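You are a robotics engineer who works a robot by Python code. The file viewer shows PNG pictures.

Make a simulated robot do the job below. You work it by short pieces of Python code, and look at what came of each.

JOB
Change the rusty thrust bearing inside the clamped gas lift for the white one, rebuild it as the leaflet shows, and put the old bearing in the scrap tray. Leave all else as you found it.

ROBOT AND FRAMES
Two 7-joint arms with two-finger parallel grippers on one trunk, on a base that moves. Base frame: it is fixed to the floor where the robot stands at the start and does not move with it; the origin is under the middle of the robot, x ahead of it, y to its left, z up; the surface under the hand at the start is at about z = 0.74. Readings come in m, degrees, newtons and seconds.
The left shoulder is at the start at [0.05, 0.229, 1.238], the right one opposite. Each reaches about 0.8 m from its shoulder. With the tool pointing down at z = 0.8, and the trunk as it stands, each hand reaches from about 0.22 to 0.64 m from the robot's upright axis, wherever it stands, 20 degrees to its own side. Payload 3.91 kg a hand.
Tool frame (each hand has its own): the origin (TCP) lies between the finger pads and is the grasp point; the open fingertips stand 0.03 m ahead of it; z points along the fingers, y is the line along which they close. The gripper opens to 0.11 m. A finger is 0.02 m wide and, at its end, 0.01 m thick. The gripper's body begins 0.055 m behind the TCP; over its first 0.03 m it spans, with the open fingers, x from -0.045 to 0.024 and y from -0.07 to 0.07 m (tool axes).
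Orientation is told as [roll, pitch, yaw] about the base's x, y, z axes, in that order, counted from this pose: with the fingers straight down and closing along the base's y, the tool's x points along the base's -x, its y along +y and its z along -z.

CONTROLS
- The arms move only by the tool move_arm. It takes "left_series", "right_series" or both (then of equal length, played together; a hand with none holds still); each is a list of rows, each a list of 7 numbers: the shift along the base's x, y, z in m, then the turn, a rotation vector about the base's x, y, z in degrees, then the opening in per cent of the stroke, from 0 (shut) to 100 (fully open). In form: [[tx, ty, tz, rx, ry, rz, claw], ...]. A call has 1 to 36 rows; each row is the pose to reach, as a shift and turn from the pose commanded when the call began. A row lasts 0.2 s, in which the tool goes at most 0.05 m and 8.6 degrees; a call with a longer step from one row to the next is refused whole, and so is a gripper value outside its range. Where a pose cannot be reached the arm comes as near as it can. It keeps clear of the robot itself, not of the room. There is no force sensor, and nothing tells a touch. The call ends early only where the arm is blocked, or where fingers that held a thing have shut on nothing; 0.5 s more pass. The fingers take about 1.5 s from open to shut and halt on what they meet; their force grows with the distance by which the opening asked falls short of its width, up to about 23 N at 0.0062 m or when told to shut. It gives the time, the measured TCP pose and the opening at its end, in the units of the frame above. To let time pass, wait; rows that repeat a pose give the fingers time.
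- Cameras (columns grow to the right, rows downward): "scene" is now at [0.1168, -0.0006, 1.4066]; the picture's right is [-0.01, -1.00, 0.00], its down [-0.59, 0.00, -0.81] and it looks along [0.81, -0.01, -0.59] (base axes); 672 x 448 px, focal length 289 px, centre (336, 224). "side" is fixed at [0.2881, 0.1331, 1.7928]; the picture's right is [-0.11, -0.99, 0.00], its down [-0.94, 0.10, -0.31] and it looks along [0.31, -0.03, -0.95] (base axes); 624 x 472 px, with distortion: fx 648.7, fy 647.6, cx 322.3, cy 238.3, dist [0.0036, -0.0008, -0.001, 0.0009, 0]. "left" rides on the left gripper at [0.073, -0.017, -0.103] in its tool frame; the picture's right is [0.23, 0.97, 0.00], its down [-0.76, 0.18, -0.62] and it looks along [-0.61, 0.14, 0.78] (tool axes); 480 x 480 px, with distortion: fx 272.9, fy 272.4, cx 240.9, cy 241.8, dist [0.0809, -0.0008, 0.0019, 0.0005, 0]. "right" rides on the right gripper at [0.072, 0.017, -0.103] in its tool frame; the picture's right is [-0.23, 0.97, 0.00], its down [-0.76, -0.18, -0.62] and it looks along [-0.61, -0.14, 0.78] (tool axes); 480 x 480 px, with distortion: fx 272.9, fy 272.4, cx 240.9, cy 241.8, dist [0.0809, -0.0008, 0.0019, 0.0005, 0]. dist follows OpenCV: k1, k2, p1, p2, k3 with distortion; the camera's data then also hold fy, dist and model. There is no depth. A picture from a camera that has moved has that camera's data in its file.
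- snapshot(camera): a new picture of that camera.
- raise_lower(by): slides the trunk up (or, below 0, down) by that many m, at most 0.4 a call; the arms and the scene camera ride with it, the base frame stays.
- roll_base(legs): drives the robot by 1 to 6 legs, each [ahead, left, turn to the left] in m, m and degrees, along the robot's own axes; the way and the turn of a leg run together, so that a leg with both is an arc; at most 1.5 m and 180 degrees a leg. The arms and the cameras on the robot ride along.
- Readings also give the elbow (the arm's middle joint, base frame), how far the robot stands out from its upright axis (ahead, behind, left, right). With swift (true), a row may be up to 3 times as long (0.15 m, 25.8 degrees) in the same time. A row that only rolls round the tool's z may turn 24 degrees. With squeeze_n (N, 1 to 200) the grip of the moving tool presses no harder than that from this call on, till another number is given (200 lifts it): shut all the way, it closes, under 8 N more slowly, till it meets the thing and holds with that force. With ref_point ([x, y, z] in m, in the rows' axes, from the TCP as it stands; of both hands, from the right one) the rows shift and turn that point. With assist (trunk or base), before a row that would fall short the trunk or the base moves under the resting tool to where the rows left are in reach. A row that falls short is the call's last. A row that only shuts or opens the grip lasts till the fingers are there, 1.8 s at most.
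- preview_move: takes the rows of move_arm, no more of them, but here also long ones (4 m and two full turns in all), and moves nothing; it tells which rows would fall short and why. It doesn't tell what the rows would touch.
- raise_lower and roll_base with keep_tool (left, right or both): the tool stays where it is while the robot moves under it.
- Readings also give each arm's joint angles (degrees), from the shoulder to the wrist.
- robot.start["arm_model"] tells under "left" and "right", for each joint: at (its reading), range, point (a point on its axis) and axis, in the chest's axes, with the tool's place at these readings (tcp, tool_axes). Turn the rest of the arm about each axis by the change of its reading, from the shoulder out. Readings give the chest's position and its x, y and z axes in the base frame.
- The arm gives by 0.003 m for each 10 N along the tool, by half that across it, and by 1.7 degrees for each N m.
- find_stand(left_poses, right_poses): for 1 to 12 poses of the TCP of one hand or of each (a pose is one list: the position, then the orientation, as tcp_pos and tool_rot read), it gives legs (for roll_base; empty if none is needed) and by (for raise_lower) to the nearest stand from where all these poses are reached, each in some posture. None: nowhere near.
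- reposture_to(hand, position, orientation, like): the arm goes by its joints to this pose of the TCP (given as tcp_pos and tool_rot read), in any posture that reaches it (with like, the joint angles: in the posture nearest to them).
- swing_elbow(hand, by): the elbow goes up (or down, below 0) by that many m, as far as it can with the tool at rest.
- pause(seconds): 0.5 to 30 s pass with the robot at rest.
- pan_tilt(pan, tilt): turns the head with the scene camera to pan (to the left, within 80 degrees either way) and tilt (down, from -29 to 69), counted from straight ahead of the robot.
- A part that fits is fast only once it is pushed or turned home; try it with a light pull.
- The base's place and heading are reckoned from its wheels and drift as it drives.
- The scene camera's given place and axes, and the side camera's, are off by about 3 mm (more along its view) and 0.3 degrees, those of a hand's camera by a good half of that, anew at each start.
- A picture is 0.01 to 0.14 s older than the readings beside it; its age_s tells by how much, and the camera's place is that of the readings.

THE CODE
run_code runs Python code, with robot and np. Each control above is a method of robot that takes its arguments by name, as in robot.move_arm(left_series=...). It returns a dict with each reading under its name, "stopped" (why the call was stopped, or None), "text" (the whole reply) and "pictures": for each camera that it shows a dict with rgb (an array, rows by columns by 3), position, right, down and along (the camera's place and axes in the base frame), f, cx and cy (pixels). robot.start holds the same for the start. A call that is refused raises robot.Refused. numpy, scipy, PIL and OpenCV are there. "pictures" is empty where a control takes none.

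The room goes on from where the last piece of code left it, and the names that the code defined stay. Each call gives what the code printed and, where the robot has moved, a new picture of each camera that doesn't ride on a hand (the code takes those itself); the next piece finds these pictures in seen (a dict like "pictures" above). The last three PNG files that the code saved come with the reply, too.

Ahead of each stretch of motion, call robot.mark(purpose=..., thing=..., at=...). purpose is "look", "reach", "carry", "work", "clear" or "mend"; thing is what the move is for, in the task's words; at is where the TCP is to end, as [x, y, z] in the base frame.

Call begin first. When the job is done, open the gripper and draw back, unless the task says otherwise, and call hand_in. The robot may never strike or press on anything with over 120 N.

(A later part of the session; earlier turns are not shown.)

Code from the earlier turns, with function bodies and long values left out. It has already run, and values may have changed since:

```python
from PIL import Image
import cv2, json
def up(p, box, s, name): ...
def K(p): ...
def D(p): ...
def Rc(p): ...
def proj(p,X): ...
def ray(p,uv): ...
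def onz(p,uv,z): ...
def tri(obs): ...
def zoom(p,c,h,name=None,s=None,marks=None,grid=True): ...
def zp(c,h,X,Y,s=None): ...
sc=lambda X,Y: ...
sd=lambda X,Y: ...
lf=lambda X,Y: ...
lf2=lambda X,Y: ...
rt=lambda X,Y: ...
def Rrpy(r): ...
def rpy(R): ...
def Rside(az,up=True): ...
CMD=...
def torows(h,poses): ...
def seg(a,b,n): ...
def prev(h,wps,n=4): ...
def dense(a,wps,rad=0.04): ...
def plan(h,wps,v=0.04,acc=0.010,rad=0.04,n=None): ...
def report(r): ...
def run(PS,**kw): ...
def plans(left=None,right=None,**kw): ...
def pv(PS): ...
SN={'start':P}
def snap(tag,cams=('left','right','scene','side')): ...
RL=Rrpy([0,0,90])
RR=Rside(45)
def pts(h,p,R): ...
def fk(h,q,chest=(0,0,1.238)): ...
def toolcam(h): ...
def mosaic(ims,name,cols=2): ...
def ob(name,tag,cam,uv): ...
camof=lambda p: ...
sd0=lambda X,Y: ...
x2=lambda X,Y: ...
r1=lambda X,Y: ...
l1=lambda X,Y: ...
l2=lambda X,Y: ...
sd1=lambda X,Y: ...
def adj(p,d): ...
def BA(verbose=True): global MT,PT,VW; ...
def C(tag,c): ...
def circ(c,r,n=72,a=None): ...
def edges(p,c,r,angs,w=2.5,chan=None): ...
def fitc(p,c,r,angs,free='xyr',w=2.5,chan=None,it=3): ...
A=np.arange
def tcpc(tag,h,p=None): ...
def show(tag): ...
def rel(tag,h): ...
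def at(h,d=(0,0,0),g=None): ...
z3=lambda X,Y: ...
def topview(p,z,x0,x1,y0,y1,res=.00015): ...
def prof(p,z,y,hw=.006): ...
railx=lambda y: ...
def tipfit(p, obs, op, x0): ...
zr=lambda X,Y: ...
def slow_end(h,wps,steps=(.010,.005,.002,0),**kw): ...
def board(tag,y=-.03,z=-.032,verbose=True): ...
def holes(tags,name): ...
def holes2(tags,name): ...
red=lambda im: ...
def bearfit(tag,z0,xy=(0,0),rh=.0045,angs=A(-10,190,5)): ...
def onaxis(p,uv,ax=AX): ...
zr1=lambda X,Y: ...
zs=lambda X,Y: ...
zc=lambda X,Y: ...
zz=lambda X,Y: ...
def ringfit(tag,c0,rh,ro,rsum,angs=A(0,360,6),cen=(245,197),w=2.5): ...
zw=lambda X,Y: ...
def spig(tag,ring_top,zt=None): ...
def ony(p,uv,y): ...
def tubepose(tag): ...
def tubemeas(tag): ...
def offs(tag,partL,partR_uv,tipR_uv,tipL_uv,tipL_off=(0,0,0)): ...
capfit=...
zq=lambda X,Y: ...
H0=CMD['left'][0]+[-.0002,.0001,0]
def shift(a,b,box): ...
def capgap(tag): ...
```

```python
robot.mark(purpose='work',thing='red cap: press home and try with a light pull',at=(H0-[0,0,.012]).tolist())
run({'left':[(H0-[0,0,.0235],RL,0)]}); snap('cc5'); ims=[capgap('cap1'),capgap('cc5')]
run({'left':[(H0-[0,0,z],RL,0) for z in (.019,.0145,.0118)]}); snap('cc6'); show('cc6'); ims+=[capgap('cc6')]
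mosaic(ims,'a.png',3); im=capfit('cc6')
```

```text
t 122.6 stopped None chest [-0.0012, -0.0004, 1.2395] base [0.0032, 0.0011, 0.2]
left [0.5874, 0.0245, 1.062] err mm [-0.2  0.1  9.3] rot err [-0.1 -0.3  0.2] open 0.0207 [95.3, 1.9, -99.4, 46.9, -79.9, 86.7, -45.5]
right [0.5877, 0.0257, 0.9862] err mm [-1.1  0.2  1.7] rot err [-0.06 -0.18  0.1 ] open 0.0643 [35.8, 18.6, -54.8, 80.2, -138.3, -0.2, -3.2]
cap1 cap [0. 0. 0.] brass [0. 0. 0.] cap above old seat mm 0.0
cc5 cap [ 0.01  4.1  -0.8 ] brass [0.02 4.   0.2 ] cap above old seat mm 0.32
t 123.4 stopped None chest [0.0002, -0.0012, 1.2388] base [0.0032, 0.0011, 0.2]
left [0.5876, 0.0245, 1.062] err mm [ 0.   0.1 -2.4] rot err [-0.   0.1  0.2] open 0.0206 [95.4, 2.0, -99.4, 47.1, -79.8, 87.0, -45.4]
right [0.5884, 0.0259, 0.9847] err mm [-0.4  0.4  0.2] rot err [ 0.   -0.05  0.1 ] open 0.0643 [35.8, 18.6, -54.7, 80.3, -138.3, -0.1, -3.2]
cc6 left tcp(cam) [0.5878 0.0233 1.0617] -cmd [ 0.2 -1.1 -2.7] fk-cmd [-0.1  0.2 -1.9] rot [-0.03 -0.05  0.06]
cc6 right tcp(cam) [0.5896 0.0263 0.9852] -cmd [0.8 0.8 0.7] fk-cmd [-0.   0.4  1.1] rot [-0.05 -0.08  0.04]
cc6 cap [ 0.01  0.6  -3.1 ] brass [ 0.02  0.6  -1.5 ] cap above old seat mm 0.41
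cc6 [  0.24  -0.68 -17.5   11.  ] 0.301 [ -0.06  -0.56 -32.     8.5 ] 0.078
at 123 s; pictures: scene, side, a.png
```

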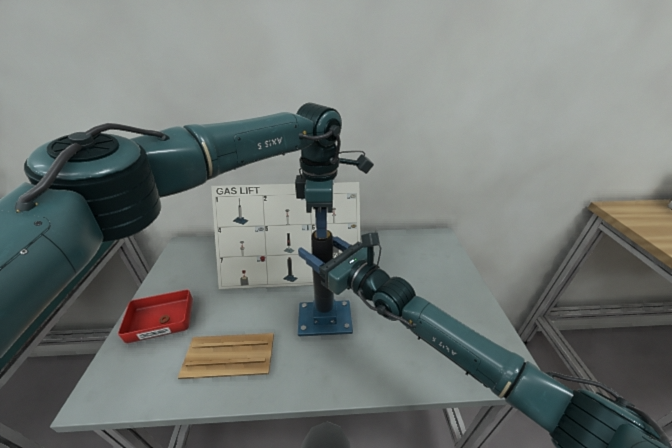

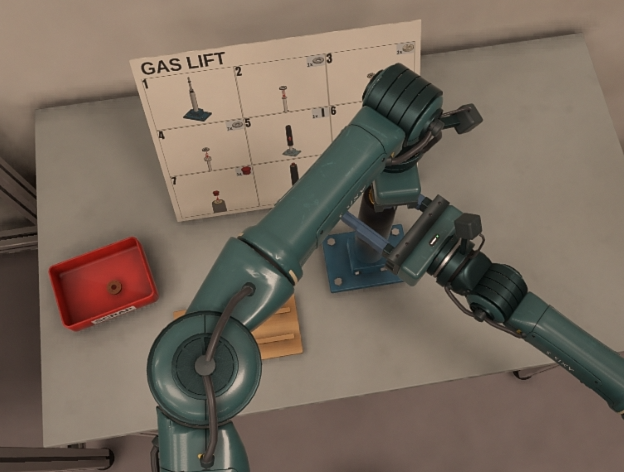

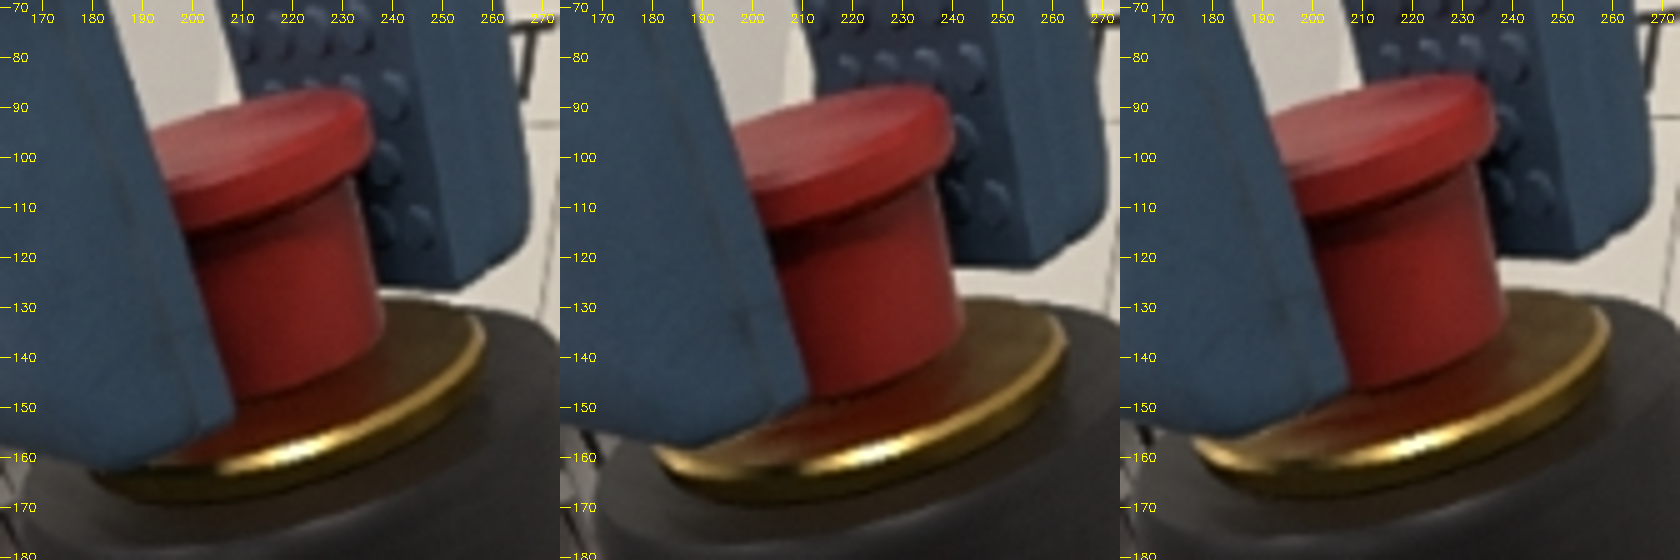

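```python
pl=np.array([.50,.15,1.16]); pr=CMD['right'][0]-.12*RR[:,2]
robot.mark(purpose='clear',thing='gas lift',at=pl.tolist())
run({'left':[(H0-[0,0,.0138],RL,0),(H0-[0,0,.0138],RL,34)]}); s0=snap('e0'); c0=CMD['left'][0]
PS=plans(left=[((c0[0],c0[1],1.115),RL,55),(pl,RL,100)],right=[(pr,RR,100)],rad=.025,acc=.008)
t=pv(PS);print(t)
if t=='every row is in reach':
    run(PS); s=snap('e1')
    mosaic([zoom(SN['cap0']['right'],(225,130),56,s=5),zoom(s0['right'],(225,130),56,s=5),zoom(SN['pre']['right'],(230,90),56,s=5),zoom(s['right'],(230,80),56,s=5)],'a.png')
    a=SN['cap0']['right']['rgb'];b=s0['right']['rgb']; rg=lambda im:np.clip(im[...,0].astype(np.float32)-im[...,1],0,60)
    print('cap top',shift(rg(a),rg(b),(180,80,243,112)),'cap foot',shift(a,b,(200,135,240,153)),'brass',shift(a,b,(215,150,262,170)),'tube',shift(a,b,(260,126,284,160)))
    mosaic([SN['start']['scene']['rgb'][170:440,40:570],s['scene']['rgb'][170:440,40:570]],'b.png',1); Image.open('b.png').resize((1060,1080),Image.LANCZOS).save('b.png')
```

```text
t 124.1 stopped None chest [-0.0001, -0.0012, 1.2391] base [0.0032, 0.0011, 0.2]
left [0.5869, 0.0235, 1.0617] err mm [-0.7 -0.9 -0.7] rot err [0.  0.  0.1] open 0.0376 [95.3, 2.0, -99.4, 47.4, -79.9, 86.9, -45.2]
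right [0.5881, 0.0259, 0.9849] err mm [-0.7  0.4  0.4] rot err [ 0.11 -0.05  0.1 ] open 0.0643 [35.8, 18.6, -54.7, 80.3, -138.3, -0.1, -3.2]
every row is in reach
t 126.5 stopped None chest [-0.0002, -0.0011, 1.2385] base [0.0032, 0.0011, 0.2]
left [0.5, 0.1494, 1.159] err mm [ 0.  -0.6 -1. ] rot err [ 0.  -0.2  0.2] open 0.1091 [108.3, 33.0, -96.4, 87.5, -75.1, 94.1, -35.8]
right [0.5024, -0.0596, 0.985] err mm [-1.5 -0.2  0.5] rot err [ 0.22  0.2  -0.1 ] open 0.1087 [18.7, 35.4, -45.8, 103.7, -137.1, 1.0, -4.9]
cap top [ 0.01  1.2  -2.8 ] cap foot [ 0.02  1.5  -1.8 ] brass [ 0.02  0.4  -1.  ] tube [ 0.   0.9 -1.9]
at 127 s; pictures: scene, side, a.png, b.png
```

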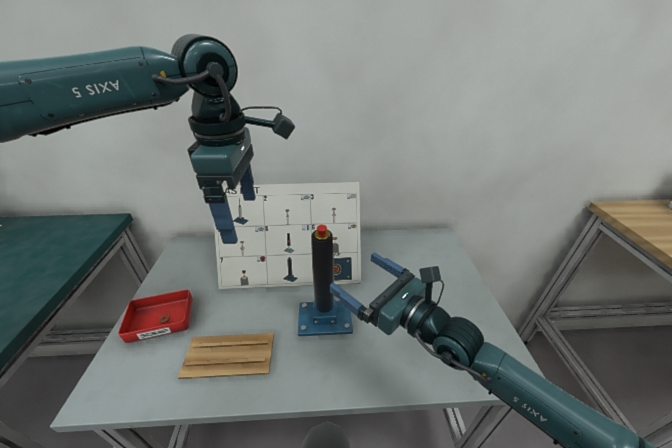

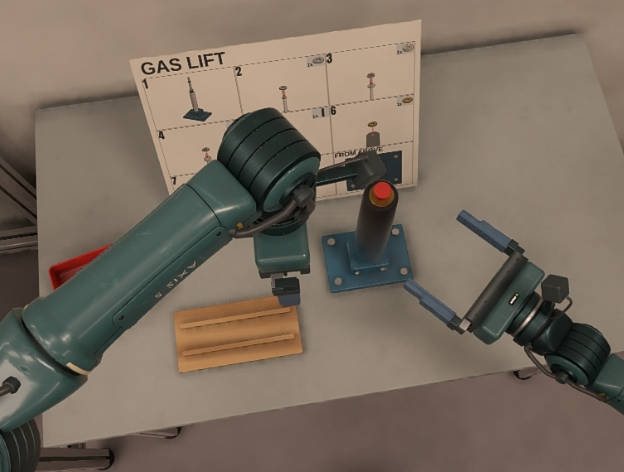

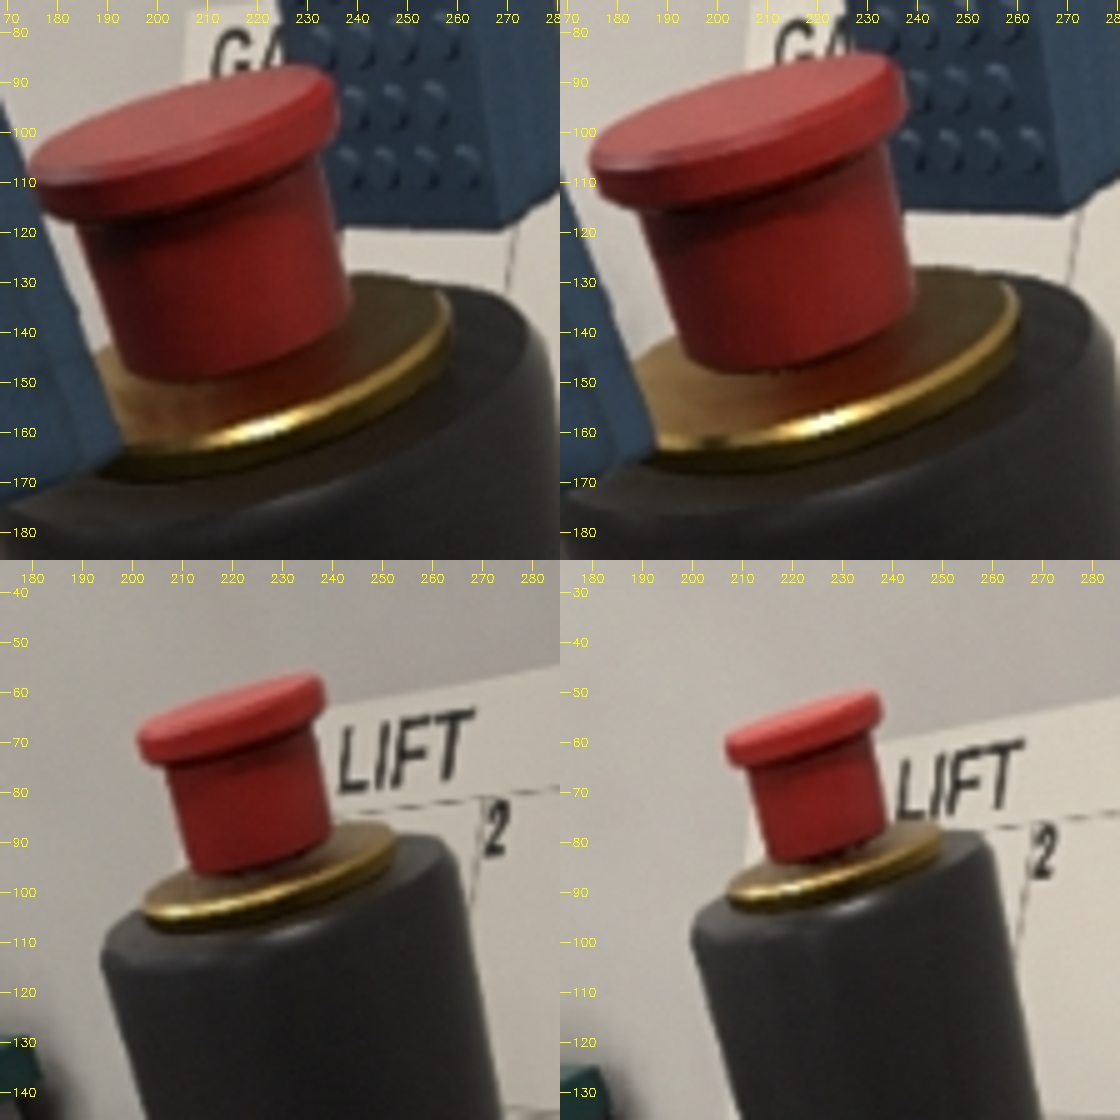

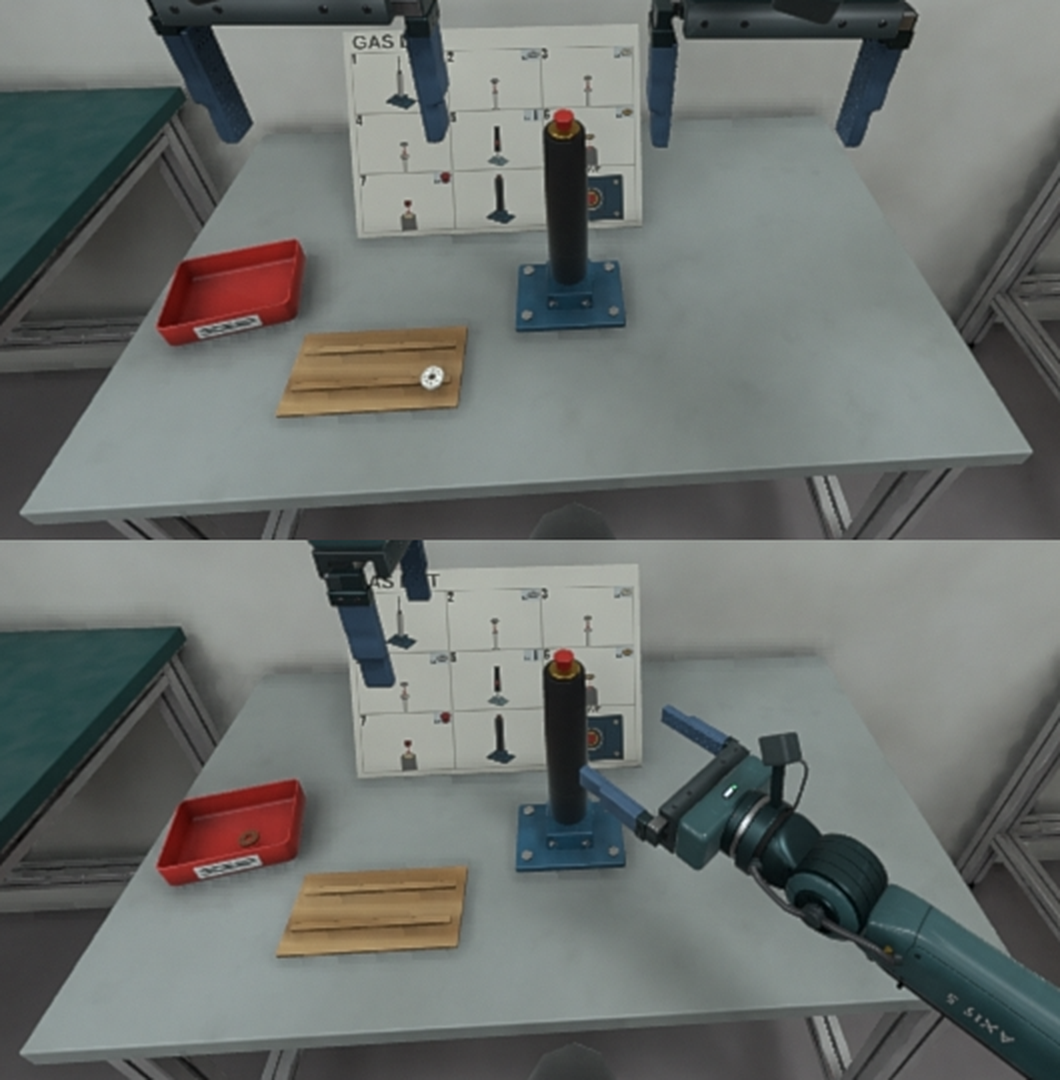

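Request:
hand_in()

```text
Handed in.
```

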